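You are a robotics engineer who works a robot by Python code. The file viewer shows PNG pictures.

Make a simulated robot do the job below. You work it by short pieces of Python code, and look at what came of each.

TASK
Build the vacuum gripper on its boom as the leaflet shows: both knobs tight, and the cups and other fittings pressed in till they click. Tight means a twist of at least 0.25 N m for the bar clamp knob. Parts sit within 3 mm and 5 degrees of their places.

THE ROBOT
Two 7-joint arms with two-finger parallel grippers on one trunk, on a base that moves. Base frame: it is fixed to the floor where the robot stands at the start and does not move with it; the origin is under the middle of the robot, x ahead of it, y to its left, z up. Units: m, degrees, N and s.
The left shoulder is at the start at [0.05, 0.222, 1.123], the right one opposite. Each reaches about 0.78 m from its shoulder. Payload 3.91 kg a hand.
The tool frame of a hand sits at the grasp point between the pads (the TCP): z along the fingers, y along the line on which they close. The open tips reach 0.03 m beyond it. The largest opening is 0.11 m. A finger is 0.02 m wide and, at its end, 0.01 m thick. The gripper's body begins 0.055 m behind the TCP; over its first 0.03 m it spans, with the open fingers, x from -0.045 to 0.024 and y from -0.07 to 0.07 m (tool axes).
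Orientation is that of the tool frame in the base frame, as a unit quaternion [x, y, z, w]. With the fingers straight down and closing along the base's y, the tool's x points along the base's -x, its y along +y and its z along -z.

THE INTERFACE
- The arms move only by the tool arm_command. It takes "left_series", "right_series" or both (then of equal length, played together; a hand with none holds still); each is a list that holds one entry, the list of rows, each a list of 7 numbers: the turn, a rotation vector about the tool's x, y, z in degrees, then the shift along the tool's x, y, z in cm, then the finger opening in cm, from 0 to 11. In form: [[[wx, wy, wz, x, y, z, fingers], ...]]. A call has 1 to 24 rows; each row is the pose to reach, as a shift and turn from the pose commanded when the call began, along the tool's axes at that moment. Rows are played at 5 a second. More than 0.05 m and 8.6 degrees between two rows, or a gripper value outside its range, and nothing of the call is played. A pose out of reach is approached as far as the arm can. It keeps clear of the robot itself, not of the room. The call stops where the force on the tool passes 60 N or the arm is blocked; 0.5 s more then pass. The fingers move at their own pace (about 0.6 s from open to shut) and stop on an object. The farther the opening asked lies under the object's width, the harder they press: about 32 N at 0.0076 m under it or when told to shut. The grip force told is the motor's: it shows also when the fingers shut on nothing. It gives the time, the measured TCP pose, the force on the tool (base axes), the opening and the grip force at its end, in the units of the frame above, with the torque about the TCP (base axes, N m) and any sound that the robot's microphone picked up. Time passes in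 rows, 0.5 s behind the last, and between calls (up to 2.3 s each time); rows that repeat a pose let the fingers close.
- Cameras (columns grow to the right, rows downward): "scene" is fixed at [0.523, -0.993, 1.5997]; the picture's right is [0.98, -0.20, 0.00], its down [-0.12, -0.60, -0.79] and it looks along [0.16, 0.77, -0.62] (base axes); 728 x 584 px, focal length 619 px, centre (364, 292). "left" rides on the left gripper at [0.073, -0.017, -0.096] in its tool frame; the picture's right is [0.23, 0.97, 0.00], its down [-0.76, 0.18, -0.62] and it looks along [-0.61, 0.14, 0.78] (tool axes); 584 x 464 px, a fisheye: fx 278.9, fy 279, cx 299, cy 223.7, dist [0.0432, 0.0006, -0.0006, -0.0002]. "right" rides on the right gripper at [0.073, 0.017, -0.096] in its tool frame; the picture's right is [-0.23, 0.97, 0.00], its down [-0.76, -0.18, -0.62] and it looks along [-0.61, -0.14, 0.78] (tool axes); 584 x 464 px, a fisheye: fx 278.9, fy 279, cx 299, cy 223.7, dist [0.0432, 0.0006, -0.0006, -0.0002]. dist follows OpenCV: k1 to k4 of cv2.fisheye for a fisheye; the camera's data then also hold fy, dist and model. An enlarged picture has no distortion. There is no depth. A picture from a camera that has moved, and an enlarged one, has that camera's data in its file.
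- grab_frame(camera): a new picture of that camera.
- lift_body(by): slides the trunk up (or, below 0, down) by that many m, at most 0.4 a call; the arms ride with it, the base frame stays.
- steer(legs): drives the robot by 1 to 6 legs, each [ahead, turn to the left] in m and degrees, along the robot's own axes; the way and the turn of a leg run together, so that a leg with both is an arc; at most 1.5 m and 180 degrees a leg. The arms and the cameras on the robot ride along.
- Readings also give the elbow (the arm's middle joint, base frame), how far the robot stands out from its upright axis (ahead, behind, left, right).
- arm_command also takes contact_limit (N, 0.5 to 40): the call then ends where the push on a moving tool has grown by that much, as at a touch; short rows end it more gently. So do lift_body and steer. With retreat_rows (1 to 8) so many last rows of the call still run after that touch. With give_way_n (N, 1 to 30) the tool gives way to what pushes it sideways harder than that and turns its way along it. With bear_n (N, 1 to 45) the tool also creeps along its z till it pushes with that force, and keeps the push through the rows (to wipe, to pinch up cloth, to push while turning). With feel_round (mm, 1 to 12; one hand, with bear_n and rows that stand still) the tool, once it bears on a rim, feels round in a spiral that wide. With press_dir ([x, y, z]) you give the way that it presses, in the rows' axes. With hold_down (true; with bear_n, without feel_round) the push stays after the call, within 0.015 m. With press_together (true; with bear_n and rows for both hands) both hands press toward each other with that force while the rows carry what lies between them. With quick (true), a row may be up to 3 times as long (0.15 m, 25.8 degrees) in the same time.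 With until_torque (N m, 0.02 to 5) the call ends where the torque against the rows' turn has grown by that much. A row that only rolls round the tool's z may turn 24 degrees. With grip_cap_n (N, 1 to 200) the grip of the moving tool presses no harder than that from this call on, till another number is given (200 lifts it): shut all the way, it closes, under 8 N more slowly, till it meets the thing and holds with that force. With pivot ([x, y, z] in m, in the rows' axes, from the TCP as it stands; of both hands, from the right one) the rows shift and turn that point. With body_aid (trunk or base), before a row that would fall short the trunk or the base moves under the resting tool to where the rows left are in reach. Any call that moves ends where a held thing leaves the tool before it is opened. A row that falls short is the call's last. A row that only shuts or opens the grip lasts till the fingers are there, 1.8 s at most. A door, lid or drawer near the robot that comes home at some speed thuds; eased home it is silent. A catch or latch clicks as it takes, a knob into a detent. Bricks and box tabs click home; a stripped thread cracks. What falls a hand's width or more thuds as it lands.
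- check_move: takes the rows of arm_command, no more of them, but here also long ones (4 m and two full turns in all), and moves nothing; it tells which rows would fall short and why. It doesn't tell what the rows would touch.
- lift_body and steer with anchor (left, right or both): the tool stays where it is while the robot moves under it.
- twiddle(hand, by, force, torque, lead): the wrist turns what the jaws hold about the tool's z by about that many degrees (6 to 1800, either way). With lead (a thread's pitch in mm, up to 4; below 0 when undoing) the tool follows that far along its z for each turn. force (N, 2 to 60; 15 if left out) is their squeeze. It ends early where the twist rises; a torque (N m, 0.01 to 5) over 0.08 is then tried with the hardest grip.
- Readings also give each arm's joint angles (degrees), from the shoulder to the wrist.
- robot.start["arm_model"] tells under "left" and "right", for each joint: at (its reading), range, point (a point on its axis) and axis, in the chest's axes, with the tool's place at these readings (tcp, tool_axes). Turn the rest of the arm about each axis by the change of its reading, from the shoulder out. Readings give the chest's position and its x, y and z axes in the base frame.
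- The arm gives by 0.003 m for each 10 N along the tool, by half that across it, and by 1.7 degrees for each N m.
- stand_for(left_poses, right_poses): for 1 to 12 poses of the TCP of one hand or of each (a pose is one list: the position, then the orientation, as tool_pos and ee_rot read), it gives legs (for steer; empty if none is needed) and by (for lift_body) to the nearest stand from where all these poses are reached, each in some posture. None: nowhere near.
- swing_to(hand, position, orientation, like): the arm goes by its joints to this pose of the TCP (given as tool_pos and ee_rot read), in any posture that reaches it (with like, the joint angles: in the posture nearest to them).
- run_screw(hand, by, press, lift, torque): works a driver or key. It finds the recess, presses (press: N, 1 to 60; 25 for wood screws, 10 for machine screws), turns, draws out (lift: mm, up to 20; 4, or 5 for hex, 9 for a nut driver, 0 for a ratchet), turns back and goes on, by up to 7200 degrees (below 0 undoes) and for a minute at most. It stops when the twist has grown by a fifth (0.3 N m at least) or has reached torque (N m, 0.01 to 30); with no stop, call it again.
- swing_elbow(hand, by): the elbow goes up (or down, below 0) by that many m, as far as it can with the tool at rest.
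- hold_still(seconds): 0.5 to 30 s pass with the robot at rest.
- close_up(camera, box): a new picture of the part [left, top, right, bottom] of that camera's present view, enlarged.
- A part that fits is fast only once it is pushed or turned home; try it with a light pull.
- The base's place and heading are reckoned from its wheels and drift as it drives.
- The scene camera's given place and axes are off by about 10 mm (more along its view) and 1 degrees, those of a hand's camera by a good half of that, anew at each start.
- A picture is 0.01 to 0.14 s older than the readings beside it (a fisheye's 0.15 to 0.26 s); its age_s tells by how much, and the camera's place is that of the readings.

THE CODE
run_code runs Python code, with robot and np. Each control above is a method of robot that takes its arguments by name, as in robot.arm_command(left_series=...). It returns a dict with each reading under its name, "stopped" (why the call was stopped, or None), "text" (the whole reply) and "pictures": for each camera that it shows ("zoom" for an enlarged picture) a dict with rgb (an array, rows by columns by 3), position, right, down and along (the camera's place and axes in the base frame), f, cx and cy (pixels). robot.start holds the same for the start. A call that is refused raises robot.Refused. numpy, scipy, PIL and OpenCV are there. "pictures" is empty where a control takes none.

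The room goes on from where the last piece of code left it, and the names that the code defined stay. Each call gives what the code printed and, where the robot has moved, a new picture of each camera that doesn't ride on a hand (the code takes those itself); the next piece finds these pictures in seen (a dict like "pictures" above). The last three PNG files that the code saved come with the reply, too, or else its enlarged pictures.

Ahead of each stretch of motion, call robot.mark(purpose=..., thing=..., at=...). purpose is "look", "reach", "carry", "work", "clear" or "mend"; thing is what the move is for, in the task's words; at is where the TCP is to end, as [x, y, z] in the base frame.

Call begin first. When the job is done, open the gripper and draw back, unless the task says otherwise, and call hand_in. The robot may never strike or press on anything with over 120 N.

Request:
begin()

```text
The code runs in /workdir/runs/start0.
t: 0.0
left_tool_pos: [0.4126, 0.119, 1.1896]
left_ee_rot: [0.0, 1.0, 0.0, 0.002]
left_wrist_force: [-0.3, -1.1, 0.9]
left_ft_torque: [0.01, -0.01, -0.02]
left_finger_gap: 0.1096
left_grasp_force: 0.0
left_joint angles: [123.3, 28.9, -87.1, 85.9, -60.9, 109.9, -116.9]
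left_elbow: [0.2743, 0.348, 1.2742]
right_tool_pos: [0.3852, -0.2877, 1.2426]
right_ee_rot: [0.0, 1.0, 0.0, 0.0]
right_wrist_force: [0.1, 0.1, -1.1]
right_ft_torque: [-0.02, -0.02, 0.02]
right_finger_gap: 0.1101
right_grasp_force: 0.1
right_joint angles: [-18.0, 139.5, 43.2, 84.5, 136.6, -105.3, 28.2]
right_elbow: [0.1361, -0.4066, 1.3432]
trunk travel left (down, up): [-0.365, 0.117]
robot x, y, heading: [0.0001, 0.0016, 0.2]
stands out: [0.458, 0.293, 0.412, 0.479]
chest position: [0.0002, 0.0005, 1.1238]
chest axes: [[1.0, 0.0, 0.0], [0.0, 1.0, 0.0], [0.0, 0.0, 1.0]]
at 0 s; pictures: scene
```

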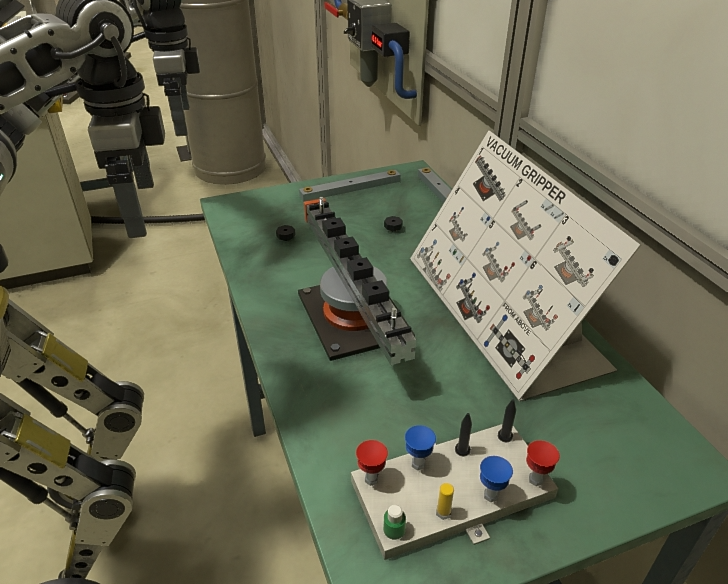

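```python
from PIL import Image
import json
def save(p,name):
    Image.fromarray(np.asarray(p['rgb']).astype(np.uint8)).save(name)
r=robot.close_up(camera='scene',box=[400,120,650,410])
print(r['text']); z=r['pictures']['zoom']; print({k:v for k,v in z.items() if k!='rgb'}, z['rgb'].shape)
save(z,'leaf.png')
l=robot.grab_frame(camera='left'); save(l['pictures']['left'],'l.png')
rr=robot.grab_frame(camera='right'); save(rr['pictures']['right'],'r.png')
print({k:v for k,v in l['pictures']['left'].items() if k!='rgb'})
print(robot.start.keys()); print(robot.start['arm_model'])
```

```text
2.01 times; it has an f, cx and cy of its own
{'position': array([ 0.523 , -0.993 ,  1.5997]), 'right': array([ 0.9803, -0.1973,  0.    ]), 'down': array([-0.1215, -0.6035, -0.7881]), 'along': array([ 0.1555,  0.7726, -0.6156]), 'f': 1246.5, 'cx': 39.8, 'cy': 346.4, 'age_s': 0.101} (584, 728, 3)
{'position': array([0.3403, 0.1011, 1.2849]), 'right': array([-0.228 ,  0.9736, -0.001 ]), 'down': array([0.7608, 0.1787, 0.6239]), 'along': array([ 0.6076,  0.1415, -0.7816]), 'f': 278.9, 'cx': 299.0, 'cy': 223.7, 'fy': 279.0, 'dist': array([ 0.0432,  0.0006, -0.0006, -0.0002]), 'model': 'fisheye', 'age_s': 0.187}
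dict_keys(['stopped', 'text', 't', 'left_tool_pos', 'left_ee_rot', 'left_wrist_force', 'left_ft_torque', 'left_finger_gap', 'left_grasp_force', 'left_joint angles', 'left_elbow', 'right_tool_pos', 'right_ee_rot', 'right_wrist_force', 'right_ft_torque', 'right_finger_gap', 'right_grasp_force', 'right_joint angles', 'right_elbow', 'trunk travel left (down, up)', 'robot x, y, heading', 'stands out', 'chest position', 'chest axes', 'pictures', 'arm_model'])
{'left': {'at': [123.26, 28.92, -87.07, 85.94, -60.95, 109.88, -116.9], 'range': [[-66.0, 170.0], [-23.0, 147.0], [-147.0, 147.0], [2.0, 144.0], [-164.0, 164.0], [-115.0, 115.0], [-172.0, 172.0]], 'point': [[0.05, 0.1578, 0.0], [0.05, 0.2222, 0.0], [0.1153, 0.2654, 0.0429], [0.2753, 0.3487, 0.149], [0.3287, 0.2824, 0.1896], [0.4123, 0.1183, 0.2563], [0.4123, 0.1183, 0.2013]], 'axis': [[0.0, -1.0, 0.0], [-0.5484, 0.0, 0.8362], [-0.7319, -0.4836, -0.48], [0.5684, -0.0448, -0.8215], [-0.4267, 0.8377, -0.3409], [0.891, 0.4541, 0.0006], [-0.0009, 0.0005, 1.0]], 'slides': [False, False, False, False, False, False, False], 'tcp': [0.4125, 0.1182, 0.0663], 'tool_axes': [[-1.0, -0.0018, -0.0009], [-0.0018, 1.0, -0.0005], [0.0009, -0.0005, -1.0]]}, 'right': {'at': [-18.04, 139.5, 43.16, 84.46, 136.6, -105.34, 28.24], 'range': [[-66.0, 170.0], [-23.0, 147.0], [-147.0, 147.0], [2.0, 144.0], [-164.0, 164.0], [-115.0, 115.0], [-172.0, 172.0]], 'point': [[0.05, -0.1578, 0.0], [0.05, -0.2222, 0.0], [0.071, -0.2802, 0.0646], [0.1367, -0.4051, 0.2191], [0.2181, -0.3771, 0.2576], [0.3846, -0.288, 0.3096], [0.3846, -0.288, 0.2546]], 'axis': [[0.0, -1.0, 0.0], [-0.9509, 0.0, 0.3096], [0.2354, -0.6494, 0.7231], [-0.5037, 0.5547, 0.6622], [0.85, 0.4551, 0.2654], [0.4719, -0.8816, 0.0002], [0.0009, 0.0002, -1.0]], 'slides': [False, False, False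, False, False, False, False], 'tcp': [0.3847, -0.2879, 0.1196], 'tool_axes': [[-1.0, 0.0014, -0.0009], [0.0014, 1.0, 0.0002], [0.0009, 0.0002, -1.0]]}}
at 0 s; pictures: leaf.png, l.png, r.png
```

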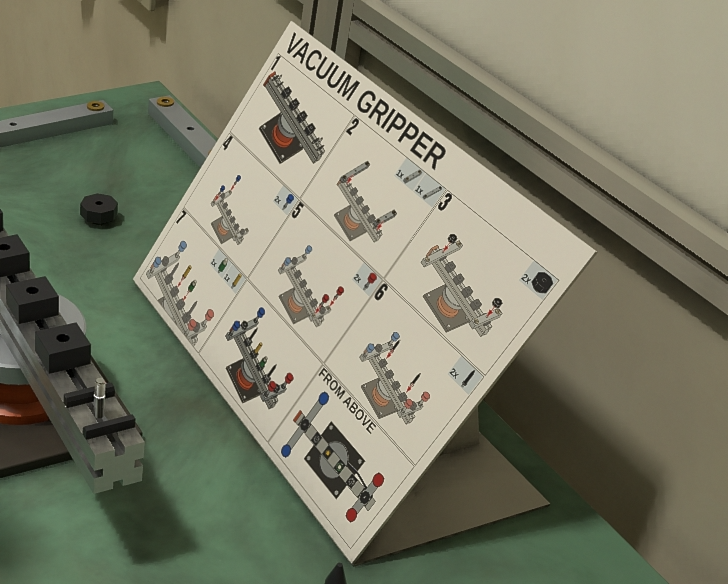

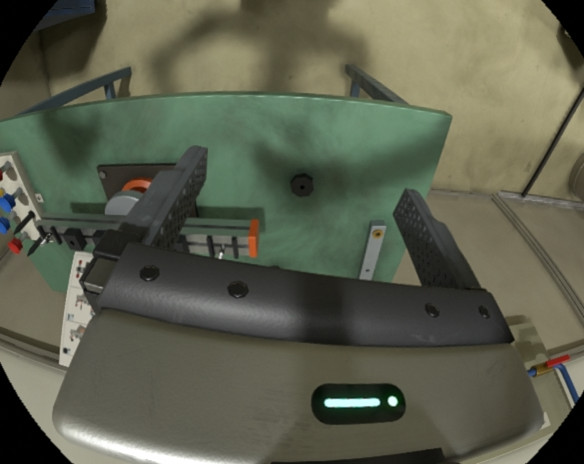

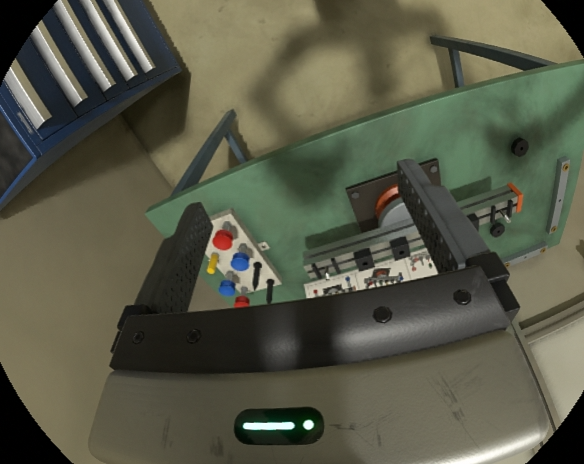

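```python
import cv2
SC=robot.start['pictures']['scene']
def zoom(cam,box):
    return robot.close_up(camera=cam,box=[int(b) for b in box])['pictures']['zoom']
# mosaic 6x of scene region
def mosaic(x0,y0,x1,y1,S=6,n=1):
    W=int((x1-x0)*S);H=int((y1-y0)*S)
    acc=np.zeros((H,W,3));cnt=np.zeros((H,W))
    for yy in np.arange(y0,y1,85):
        for xx in np.arange(x0,x1,108):
          for k in range(n):
            z=zoom('scene',[max(0,min(xx-3,728-120)),max(0,min(yy-3,584-96)),max(0,min(xx-3,728-120))+120,max(0,min(yy-3,584-96))+96])
            s=z['f']/619
            # mosaic px (U,V): scene u = x0+(U+.5)/S -0.5?
            U,V=np.meshgrid(np.arange(W),np.arange(H))
            mx=((x0+U/S)-364)*s+z['cx']; my=((y0+V/S)-292)*s+z['cy']
            im=cv2.remap(z['rgb'],mx.astype(np.float32),my.astype(np.float32),cv2.INTER_LINEAR)
            m=(mx>1)&(mx<726)&(my>1)&(my<582)
            acc[m]+=im[m];cnt[m]+=1
    return (acc/np.maximum(cnt,1)[...,None]).astype(np.uint8)
M=mosaic(400,120,650,410,n=2)
src=np.float32([[291,21],[596,252],[352,562],[133,280]])
src=((src-np.array([39.8,346.4]))/1246.5*619+np.array([364,292])-np.array([400,120]))*6
Hm=cv2.getPerspectiveTransform(src.astype(np.float32),np.float32([[0,0],[1800,0],[1800,1350],[0,1350]]))
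LF=cv2.warpPerspective(M,Hm,(1800,1350),flags=cv2.INTER_CUBIC)
Image.fromarray(LF).save('lf.png')
Image.fromarray(M).save('M.png')
```

```text
at 0 s; pictures: lf.png, M.png
```

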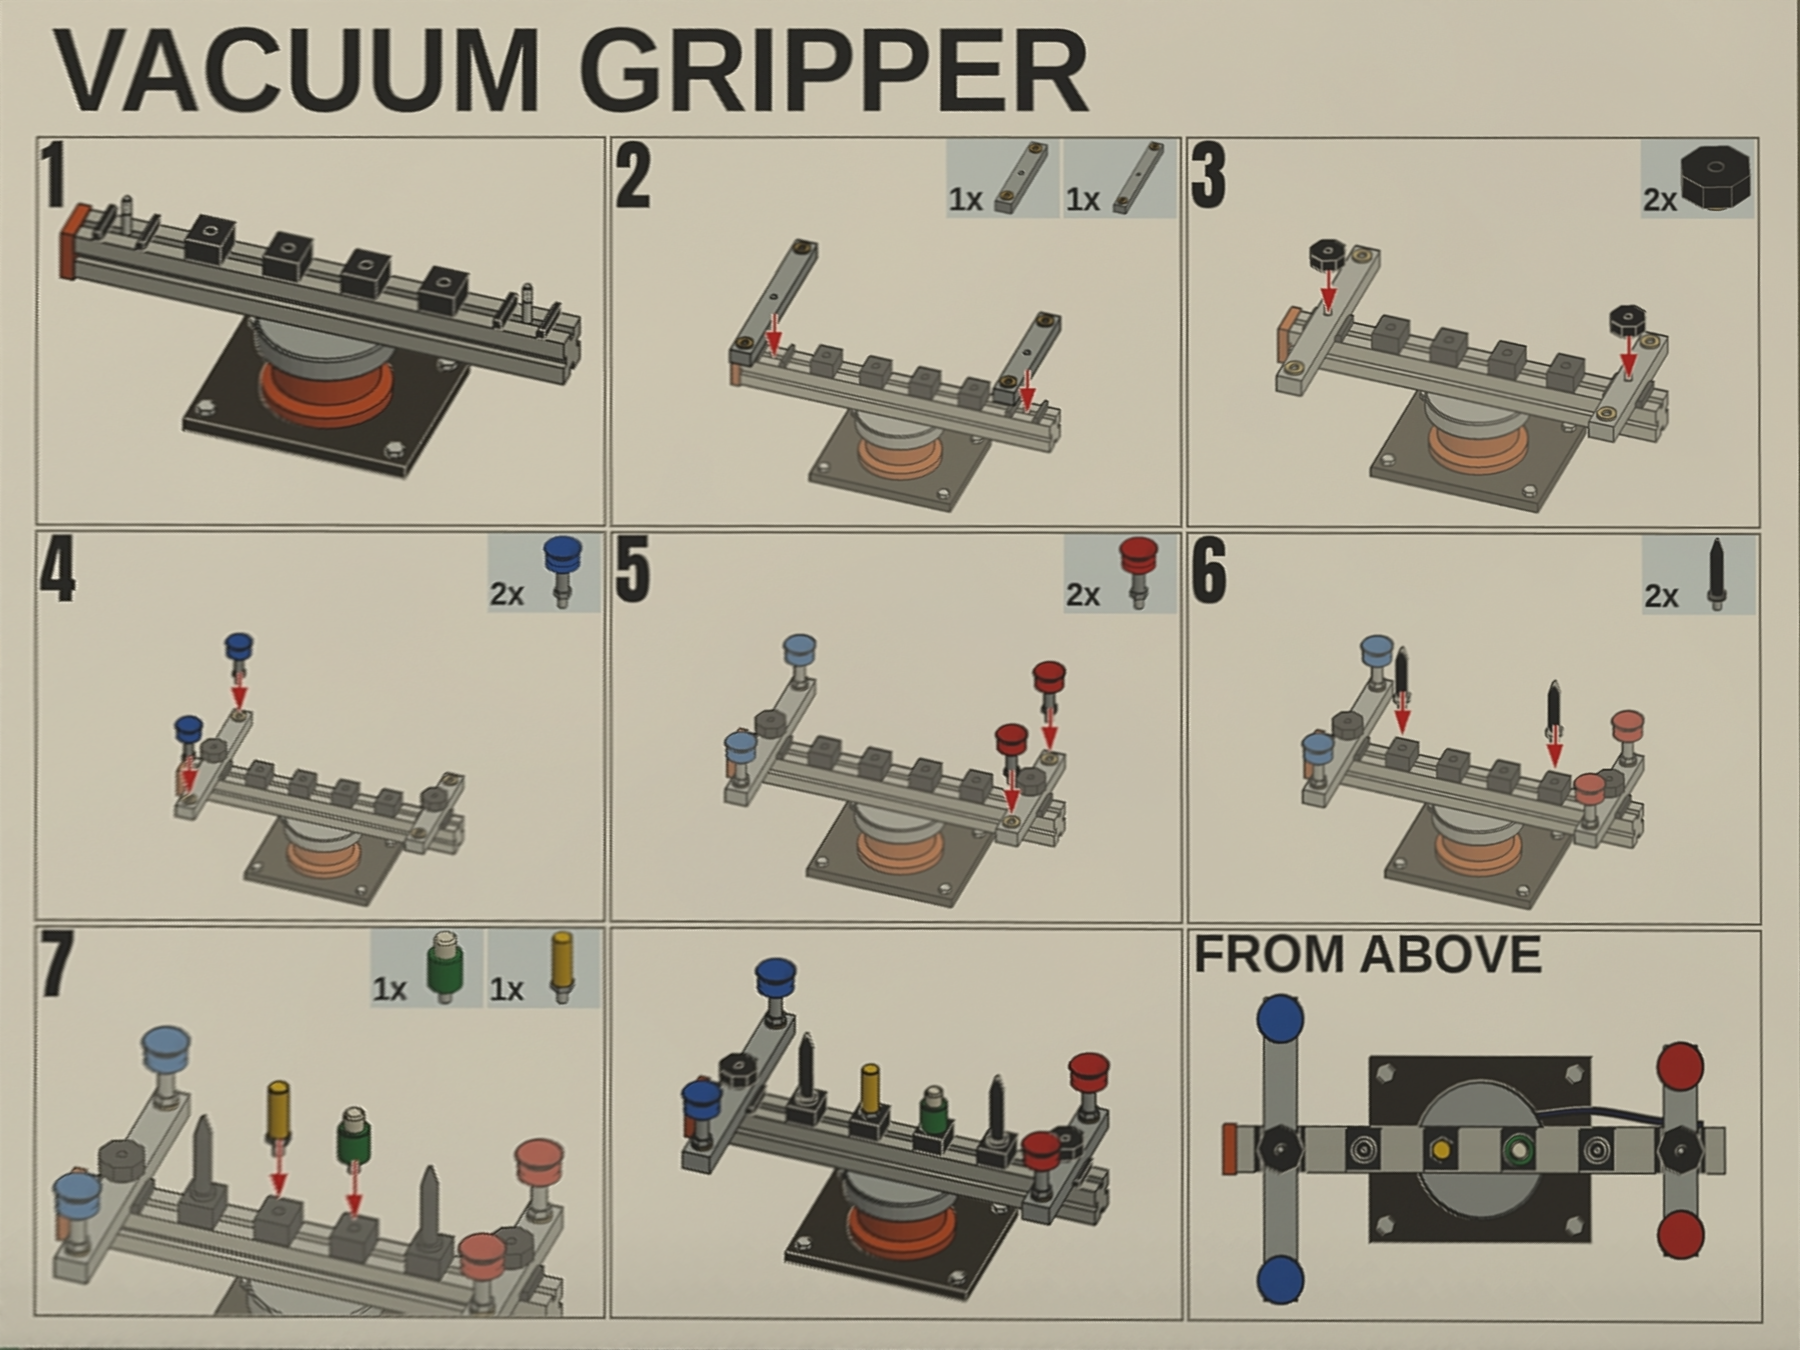

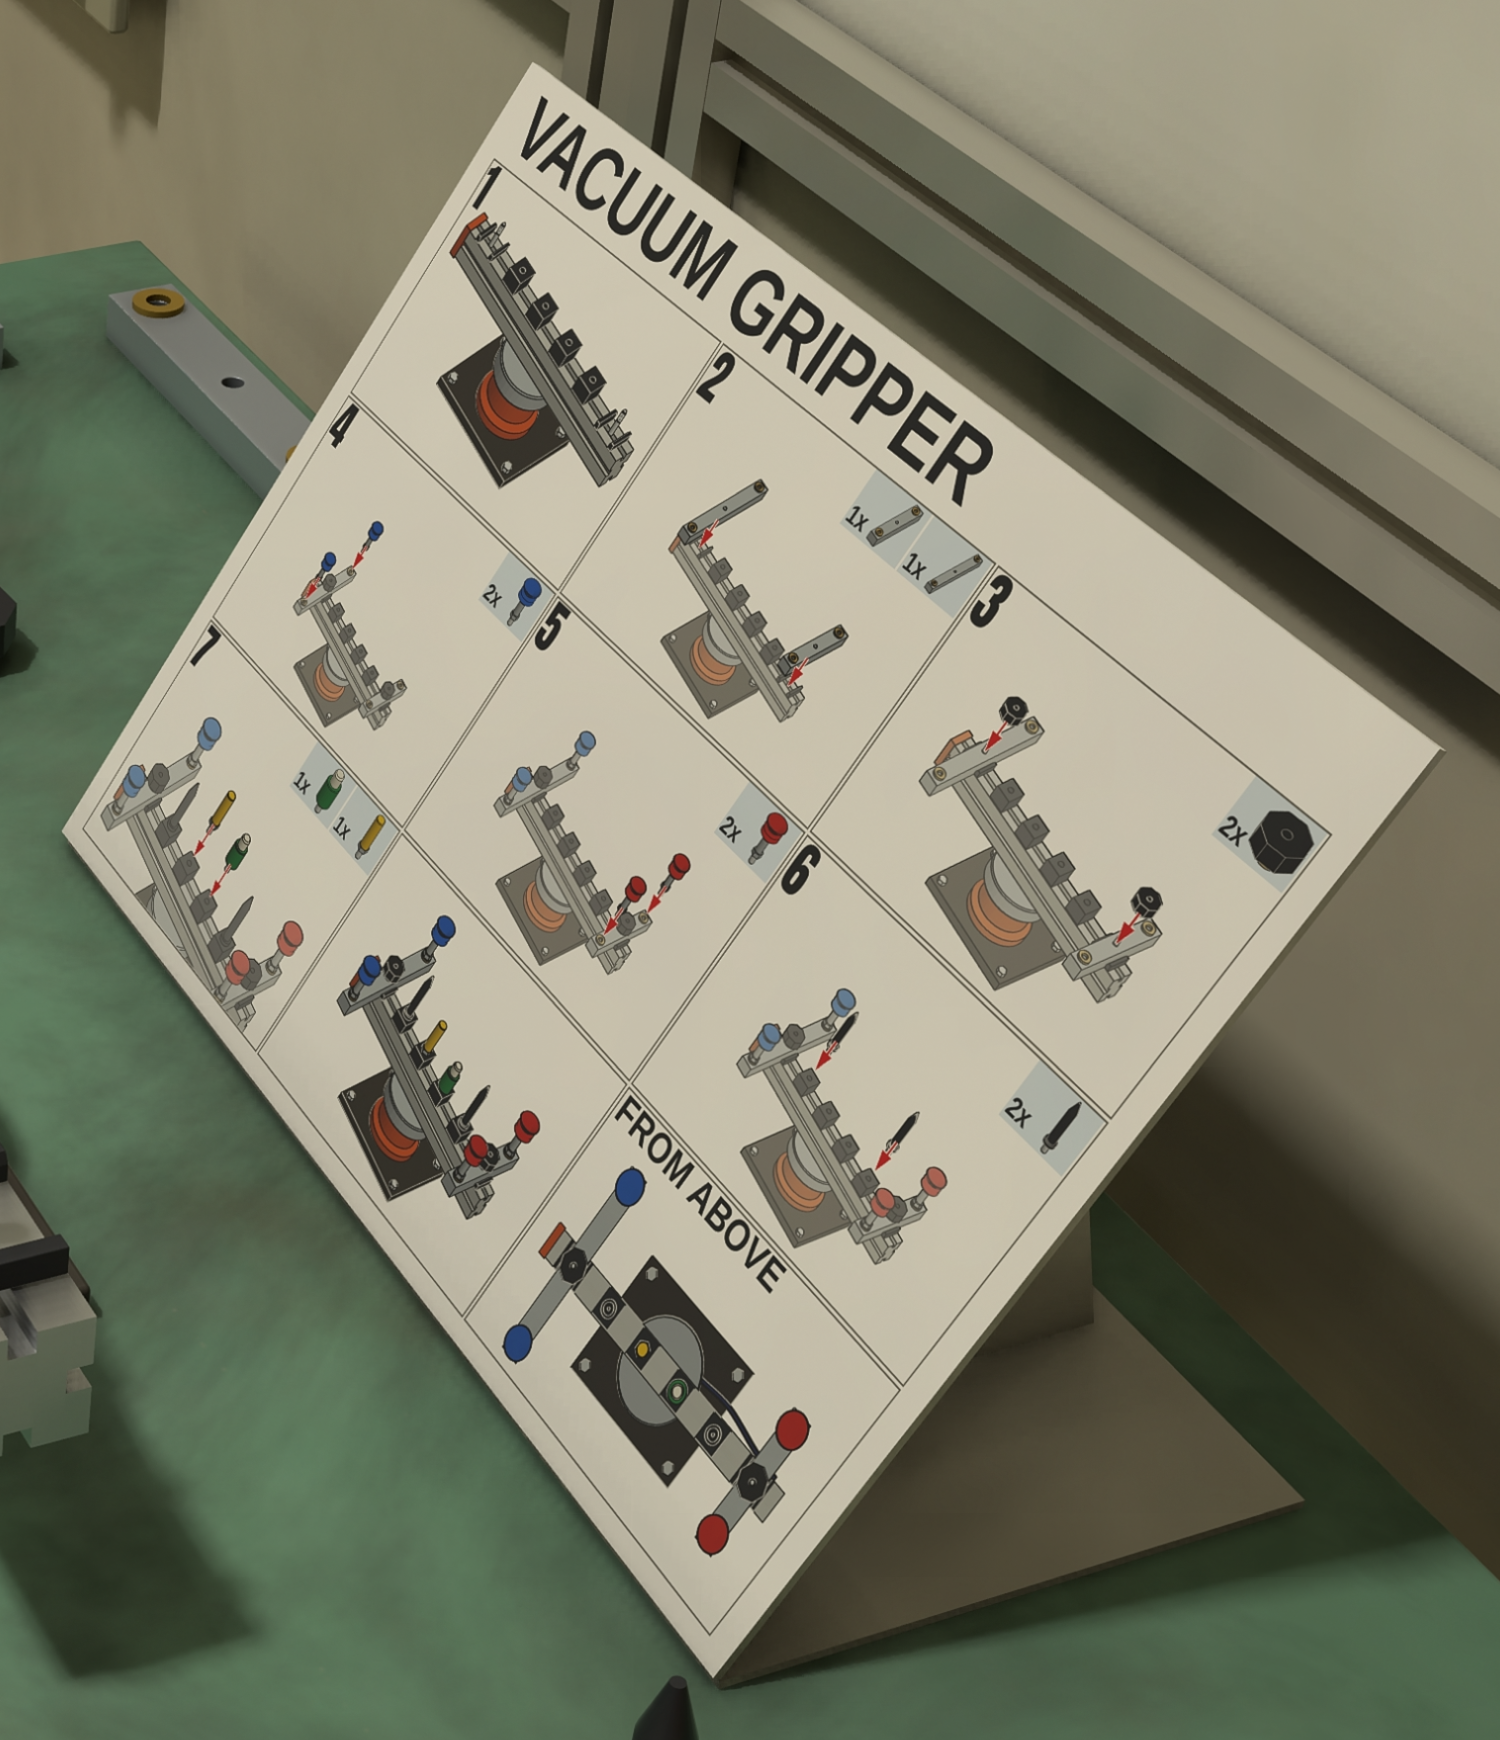

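```python
M1=mosaic(260,150,470,290,n=2); Image.fromarray(M1).save('M1.png')
M2=mosaic(285,230,445,380,n=2); Image.fromarray(M2).save('M2.png')
M3=mosaic(340,390,580,570,n=2); Image.fromarray(M3).save('M3.png')
```

```text
at 0 s; pictures: M1.png, M2.png, M3.png
```

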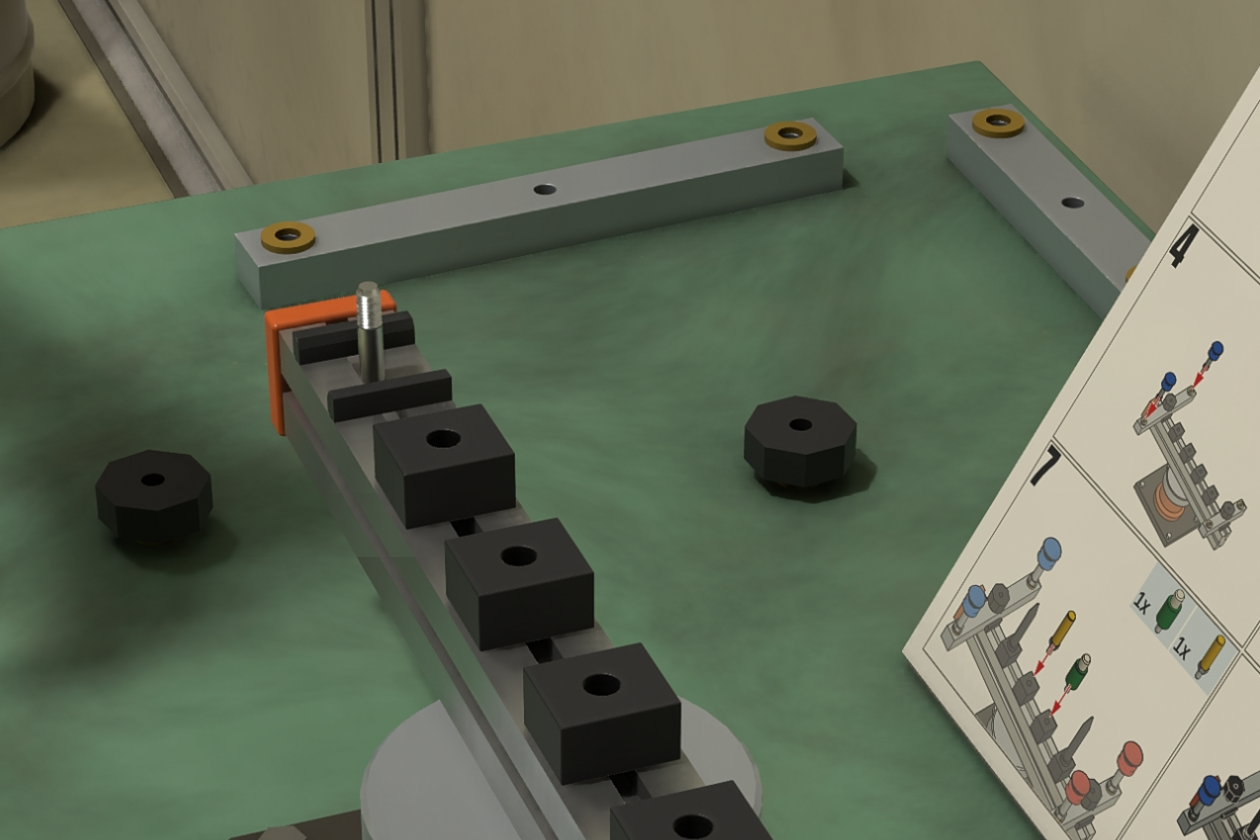

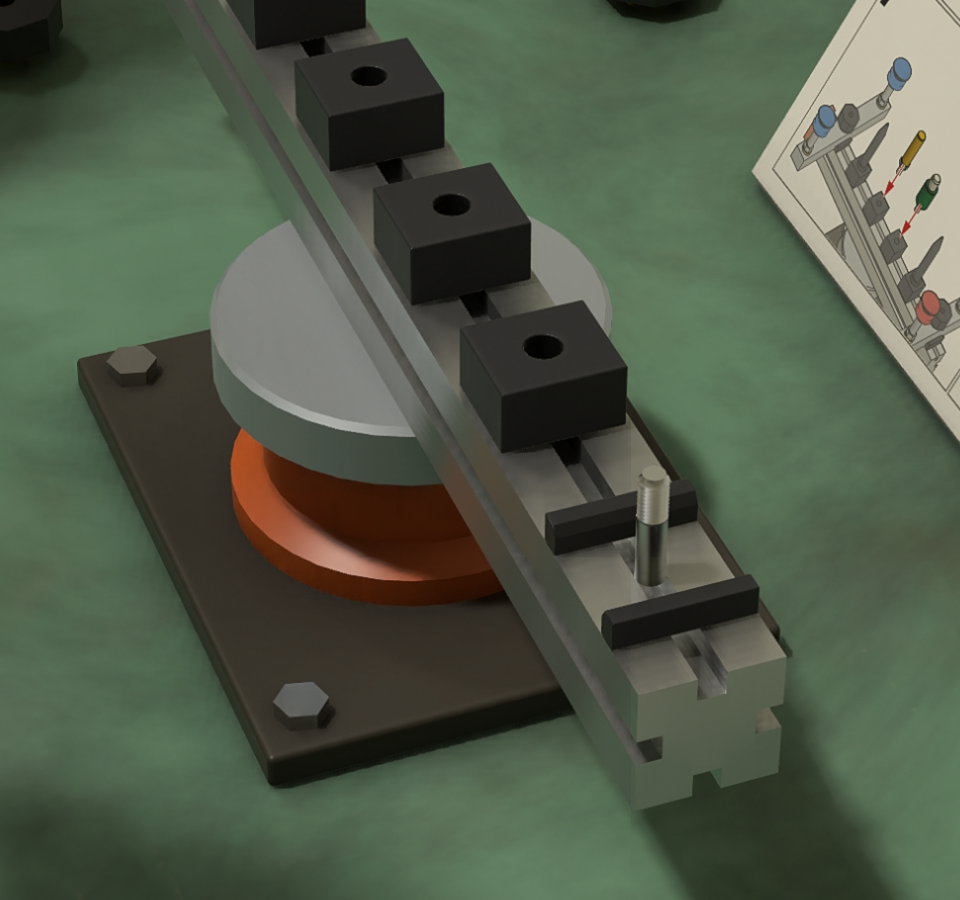

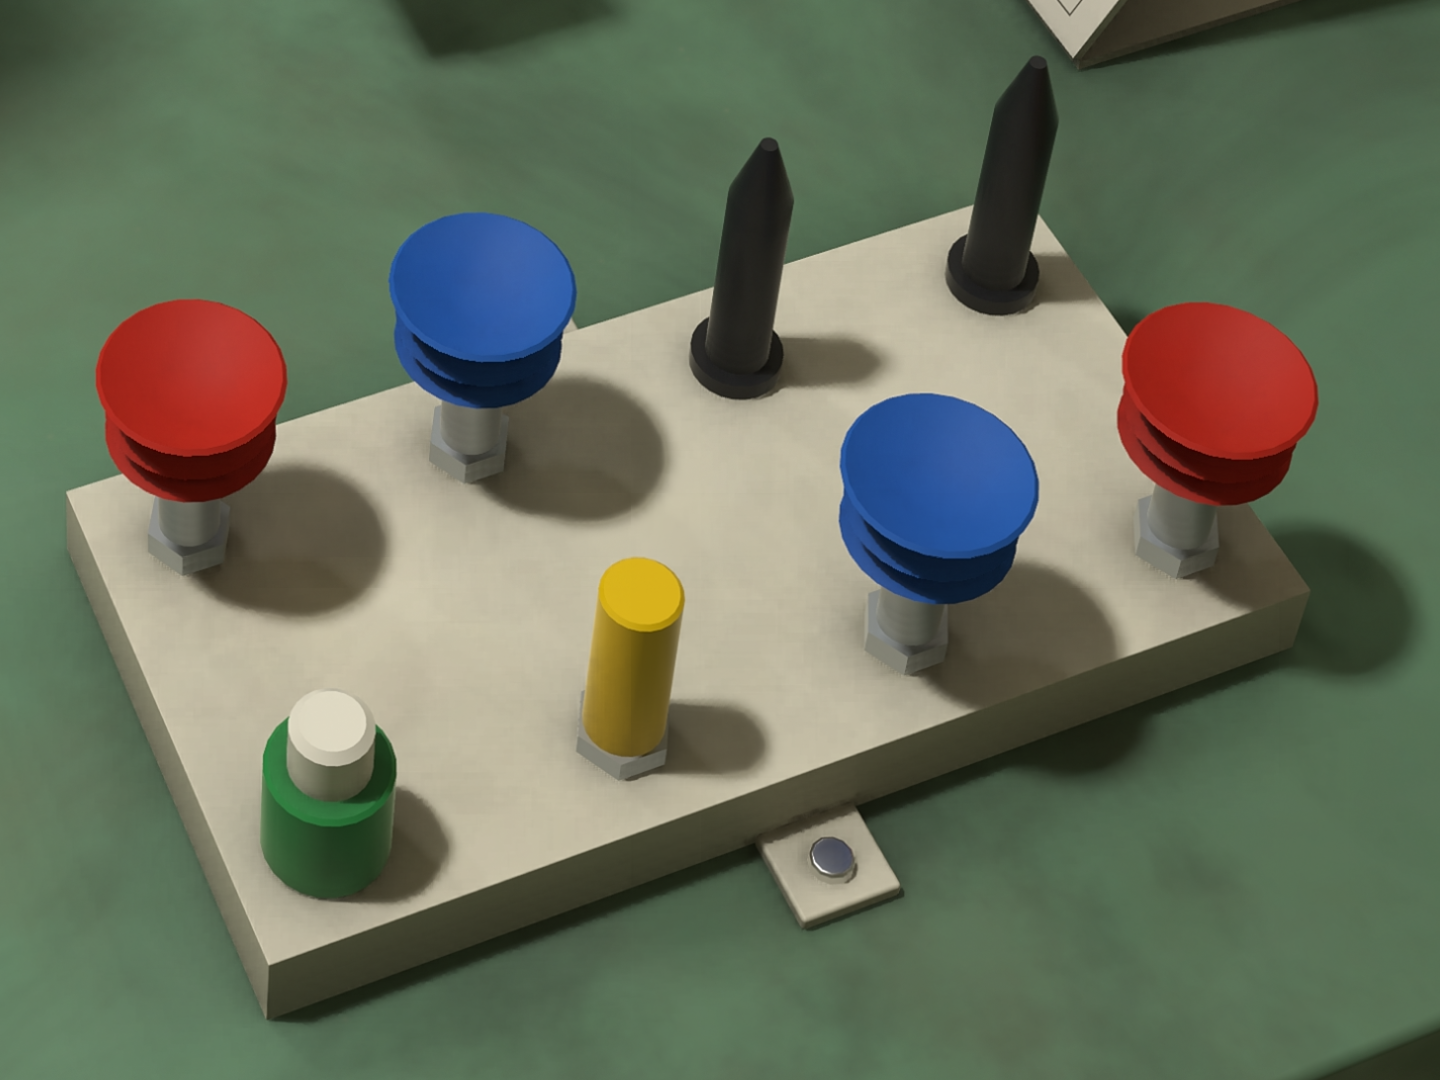

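```python
def info(z): return {k:v for k,v in z.items() if k!='rgb'}
L0a=zoom('left',[200,160,400,300]); print(info(L0a)); 
L0b=zoom('left',[0,140,170,280]); print(info(L0b))
R0a=zoom('right',[190,200,320,310]); print(info(R0a))
R0b=zoom('right',[295,170,445,295]); print(info(R0b))
R0c=zoom('right',[440,130,584,275]); print(info(R0c))
def cat(ims,name,ax=1):
    Image.fromarray(np.concatenate([i['rgb'] if isinstance(i,dict) else i for i in ims],ax)).save(name)
cat([L0a,L0b],'a.png');cat([R0a,R0b],'b.png');cat([R0c],'c.png')
```

```text
{'position': array([0.3403, 0.1011, 1.2849]), 'right': array([-0.228 ,  0.9736, -0.001 ]), 'down': array([0.7608, 0.1787, 0.6239]), 'along': array([ 0.6076,  0.1415, -0.7816]), 'f': 766.2, 'cx': 288.7, 'cy': 272.8, 'age_s': 0.187}
{'position': array([0.3403, 0.1011, 1.2849]), 'right': array([-0.228 ,  0.9736, -0.001 ]), 'down': array([0.7608, 0.1787, 0.6239]), 'along': array([ 0.6076,  0.1415, -0.7816]), 'f': 473.8, 'cx': 817.7, 'cy': 331.2, 'age_s': 0.187}
{'position': array([ 0.3122, -0.2709,  1.3381]), 'right': array([2.287e-01, 9.735e-01, 5.000e-04]), 'down': array([ 0.7605, -0.179 ,  0.6241]), 'along': array([ 0.6077, -0.1424, -0.7814]), 'f': 1170.3, 'cx': 492.9, 'cy': 148.5, 'age_s': 0.236}
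{'position': array([ 0.3122, -0.2709,  1.3381]), 'right': array([2.287e-01, 9.735e-01, 5.000e-04]), 'down': array([ 0.7605, -0.179 ,  0.6241]), 'along': array([ 0.6077, -0.1424, -0.7814]), 'f': 979.9, 'cx': 14.2, 'cy': 256.6, 'age_s': 0.236}
{'position': array([ 0.3122, -0.2709,  1.3381]), 'right': array([2.287e-01, 9.735e-01, 5.000e-04]), 'down': array([ 0.7605, -0.179 ,  0.6241]), 'along': array([ 0.6077, -0.1424, -0.7814]), 'f': 566.6, 'cx': -310.3, 'cy': 361.3, 'age_s': 0.236}
at 0 s; pictures: a.png, b.png, c.png
```

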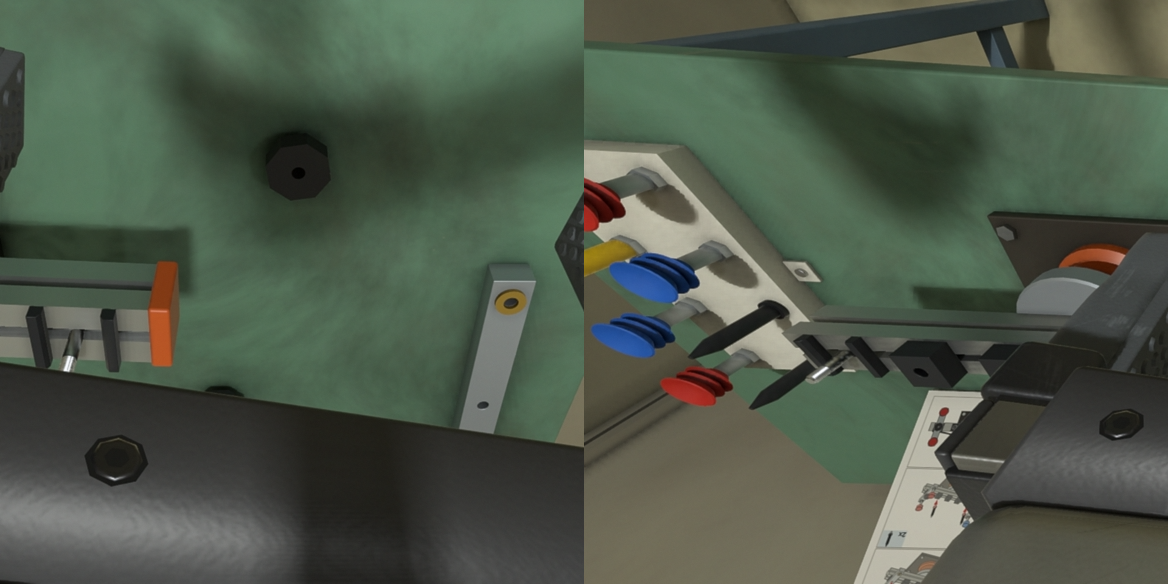

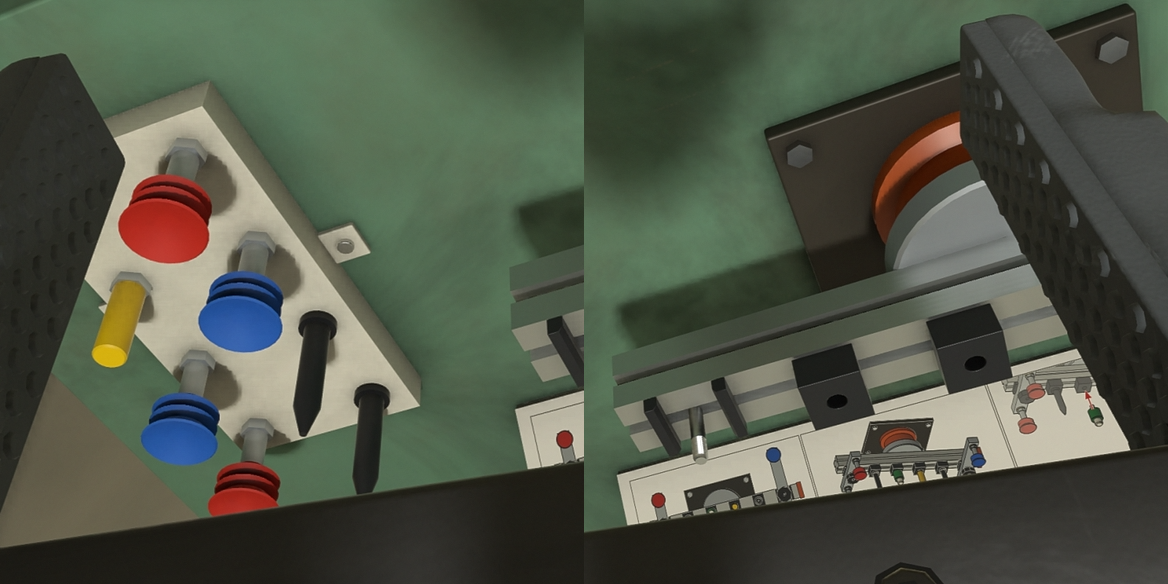

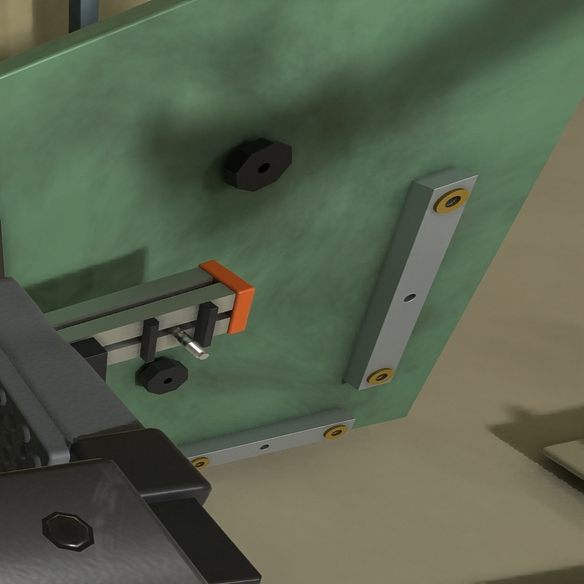

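```python
from scipy.spatial.transform import Rotation as Rot
from scipy.optimize import least_squares
np.set_printoptions(precision=4,suppress=True,linewidth=160)
def mosview(x0,y0,S=6):
    return dict(position=SC['position'],right=SC['right'],down=SC['down'],along=SC['along'],f=619*S,cx=(364-x0)*S,cy=(292-y0)*S)
V1=mosview(260,150);V2=mosview(285,230);V3=mosview(340,390);V0=mosview(400,120)
print(SC['f'])
OBS=[]
def Rcam(v):
    R=np.stack([v['right'],v['down'],v['along']],1); u,s,vt=np.linalg.svd(R); return u@vt
def add(cam,v,d,off=(0,0),sig=None):
    for k,(u,w) in d.items():
        OBS.append(dict(cam=cam,pos=np.array(v['position']),R=Rcam(v),xy=np.array([(u-off[0]-v['cx'])/v['f'],(w-off[1]-v['cy'])/v['f']]),name=k,sig=sig or max(1.2/v['f'],0.0006)))
add('scene',V1,dict(k1=(153,479),k2=(800,424),Ln=(288,234),Lc=(544.5,189),Lf=(790,132.5),Sl=(998,120),Sc=(1072.5,202.5),st1=(368,286),b1=(443.5,438.5),b2=(518.5,556),b3=(601.5,685),tc=(980,62)))
add('scene',V2,dict(b4=(542.5,346.5),st2=(653,473),bo1=(132,359),bo2=(301,697)))
add('scene',V3,dict(r1=(192,375),bl1=(483,285),p1=(769,144),p2=(1038,62),r2=(1220,378),bl2=(939,473),ye=(641,592),gr=(331,721),t1=(67,493),t3=(1309,590),t4=(268,964)))
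add('scene',V0,dict(lf4=(714,1677),lf3=(62,832),lf1=(533,63),lf2=(1441,749)))
add('left',L0a,dict(k1=(298.5,173),Ln=(511.5,303),Lc=(483,405)))
add('left',L0b,dict(bl1=(641,284),bl2=(623,341),r2=(688,392),p1=(691,357),p2=(751,407),b4=(920.5,372),st2=(813,379),bo2=(1005,234),t1=(662,155)),off=(584,0))
add('right',R0a,dict(r1=(163.5,231),bl1=(240,323),bl2=(179,441),ye=(109,355.5),p1=(304,432),t1=(203,106)))
add('right',R0b,dict(b4=(837,401),b3=(975,363),st2=(700,460),bo2=(800,157),bo1=(1114,50)),off=(584,0))
add('right',R0c,dict(k1=(264,168),k2=(168,380),Ln=(453,201),Lc=(409.5,297.5),Lf=(380,376.5),Sl=(336.5,432.5),Sc=(264.5,447),st1=(205,356),tc=(407,417)))
add('right',R0b,dict(lf4=(617,474)),off=(584,0))
add('left',L0b,dict(lf4=(930,392)),off=(584,0))
CAM={c:np.zeros(6) for c in ['scene','left','right']}
PTS={}
SAMEZ=[['k1','k2'],['Ln','Lf','Sl'],['Lc','Sc'],['b1','b2','b3','b4'],['st1','st2'],['r1','r2','bl1','bl2'],['p1','p2'],['t1','t3','t4'],['bo1','bo2'],['lf3','lf4'],['lf1','lf2']]
PRI=[] # (name, xyz, sig3)
def campose(o,c):
    return o['pos']+o['R']@c[:3], o['R']@Rot.from_rotvec(c[3:]).as_matrix()
def solve(verbose=True,extra=None):
    names=sorted({o['name'] for o in OBS}); ix={n:i for i,n in enumerate(names)}
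    cams=list(CAM)
    x0=np.concatenate([CAM[c] for c in cams]+[PTS.get(n,np.array([.65,-.1,.85])) for n in names])
    nc=6*len(cams)
    pos=np.array([o['pos'] for o in OBS]);R=np.array([o['R'] for o in OBS]);xy=np.array([o['xy'] for o in OBS]);sg=np.array([o['sig'] for o in OBS])
    ci=np.array([cams.index(o['cam']) for o in OBS]);pi=np.array([ix[o['name']] for o in OBS])
    d=np.c_[xy,np.ones(len(xy))];d/=np.linalg.norm(d,axis=1)[:,None]
    def res(x,split=False):
        C=x[:nc].reshape(-1,6);P=x[nc:].reshape(-1,3)
        dR=Rot.from_rotvec(C[:,3:]).as_matrix()
        q=np.einsum('nji,nj->ni',R,P[pi]-pos)-C[ci,:3]
        q=np.einsum('nji,nj->ni',dR[ci],q); rng=np.linalg.norm(q,axis=1)
        e=(q/rng[:,None]-d)
        if split: return e*rng[:,None]
        out=[(e/sg[:,None]).ravel()]
        for c,v in zip(cams,C):
            s=np.array([.008,.008,.015,.012,.012,.012])*(1 if c=='scene' else .5)
            out.append(v/s)
        for g in SAMEZ:
            g=[n for n in g if n in ix]
            if len(g)>1:
                z=P[[ix[n] for n in g],2];out.append((z-z.mean())/0.0002)
        for n,p,s in PRI: out.append((P[ix[n]]-p)/s)
        out.append(((P-np.array([.65,-.1,.85]))/3).ravel())
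        if extra: out.append(extra({n:P[i] for n,i in ix.items()},dict(zip(cams,C))))
        return np.concatenate(out)
    s=least_squares(res,x0,loss='soft_l1',f_scale=2,x_scale=0.01)
    for i,c in enumerate(cams): CAM[c]=s.x[6*i:6*i+6]
    for n,i in ix.items(): PTS[n]=s.x[nc+3*i:nc+3*i+3]
    cov=np.linalg.inv(s.jac.T@s.jac);sd=np.sqrt(np.diag(cov))
    e=np.linalg.norm(res(s.x,True),axis=1)*1000
    for c in cams: print(c,CAM[c][:3]*1000,np.degrees(CAM[c][3:]))
    print('cost',s.cost)
    if verbose:
        for n,i in ix.items():
            if verbose is True or n in verbose: print(n,PTS[n],(sd[nc+3*i:nc+3*i+3]*1000).round(1),e[pi==i].round(1))
solve()
```

```text
619.0
scene [ 8.2077 -0.7029 -2.3156] [-0.1363 -0.2858  0.0336]
left [-2.4775  1.7229 -0.8196] [0.0474 0.1053 0.3881]
right [ 1.5922 -4.613  -4.7951] [-0.402   0.3703  0.1599]
cost 9.569721103232517
Lc [0.7623 0.3581 0.8711] [7.2 7.2 7.4] [0.2 0.1 0.7]
Lf [0.8712 0.38   0.8745] [8.3 8.  7.4] [0.3 1.3]
Ln [0.6533 0.3351 0.8745] [6.2 6.9 7.4] [0.2 0.1 0.4]
Sc [0.9721 0.3037 0.8711] [9.1 7.3 7.4] [0.  0.4]
Sl [0.96   0.3741 0.8745] [9.2 8.1 7.4] [0.1 0.9]
b1 [ 0.6637 -0.0251  0.9958] [5.5 4.3 5.6] [0.]
b2 [ 0.6752 -0.0939  0.9958] [5.5 3.9 5.6] [0.]
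b3 [ 0.6869 -0.1623  0.9958] [5.6 3.5 5.6] [0.3 0.2]
b4 [ 0.6985 -0.231   0.9959] [5.6 3.6 5.6] [0.2 0.  0.3]
bl1 [ 0.7056 -0.4886  0.9364] [5.8 5.2 6.1] [0.2 2.2 0.5]
bl2 [ 0.7875 -0.5557  0.9364] [6.5 5.9 6.1] [0.1 0.7 0.3]
bo1 [ 0.6023 -0.0551  0.8723] [5.2 3.8 6.6] [0.4 0.3]
bo2 [ 0.6307 -0.2223  0.8724] [5.3 3.6 6.6] [0.3 0.1 0.3]
gr [ 0.6952 -0.4195  0.6621] [ 443.  1553.5 2531.9] [0.]
k1 [0.5824 0.1624 0.8747] [5.3 4.9 7. ] [0.2 0.1 0.5]
k2 [0.8216 0.1528 0.8747] [7.3 5.6 7. ] [0.1 0.7]
lf1 [0.9615 0.0137 1.1337] [ 859.1 2013.7  933.3] [0.]
lf2 [ 1.0307 -0.3835  1.1337] [ 997.2 1221.6  933.3] [0.]
lf3 [0.8282 0.0243 0.8588] [7.1 5.3 6.9] [0.]
lf4 [ 0.8995 -0.3874  0.8588] [7.6 5.  6.9] [0.  0.4 2.3]
p1 [ 0.7748 -0.4763  0.9539] [6.3 5.2 6. ] [0.1 1.  0.2]
p2 [ 0.8435 -0.4652  0.9539] [7.  5.3 6. ] [0.1 1. ]
r1 [ 0.637  -0.5     0.9364] [5.3 5.2 6.1] [0.2 0.2]
r2 [ 0.8563 -0.5445  0.9364] [7.2 5.9 6.1] [0.  0.1]
st1 [0.6513 0.0494 1.0098] [5.5 4.5 5.5] [0.4 0.7]
st2 [ 0.7108 -0.305   1.0099] [5.7 3.9 5.5] [0.2 1.7 0.5]
t1 [ 0.6118 -0.4821  0.877 ] [5.2 5.1 6.5] [0.2 1.4 0.3]
t3 [ 0.8808 -0.5624  0.877 ] [7.6 6.2 6.6] [0.]
t4 [ 0.6318 -0.6033  0.877 ] [5.4 6.2 6.6] [0.]
tc [0.983  0.4795 0.8485] [ 9.8 10.5  8.4] [0.2 0.9]
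ye [ 0.7187 -0.5672  0.9299] [5.9 5.9 6.2] [0.  0.1]
at 0 s; pictures: none, as the robot has not moved
```

```python
M4=mosaic(80,60,215,250,n=2); V4=mosview(80,60)
def gam(im,g=0.55): return (255*(np.asarray(im)/255.)**g).astype(np.uint8)
Image.fromarray(gam(M4)).save('a.png')
Lf1=zoom('left',[140,135,230,225]);Lf2=zoom('left',[380,180,470,270])
Rf1=zoom('right',[140,190,230,280]);Rf2=zoom('right',[380,150,470,240])
cat([gam(Lf1['rgb']),gam(Lf2['rgb'])],'b.png');cat([gam(Rf1['rgb']),gam(Rf2['rgb'])],'c.png')
```

```text
at 0 s; pictures: a.png, b.png, c.png
```

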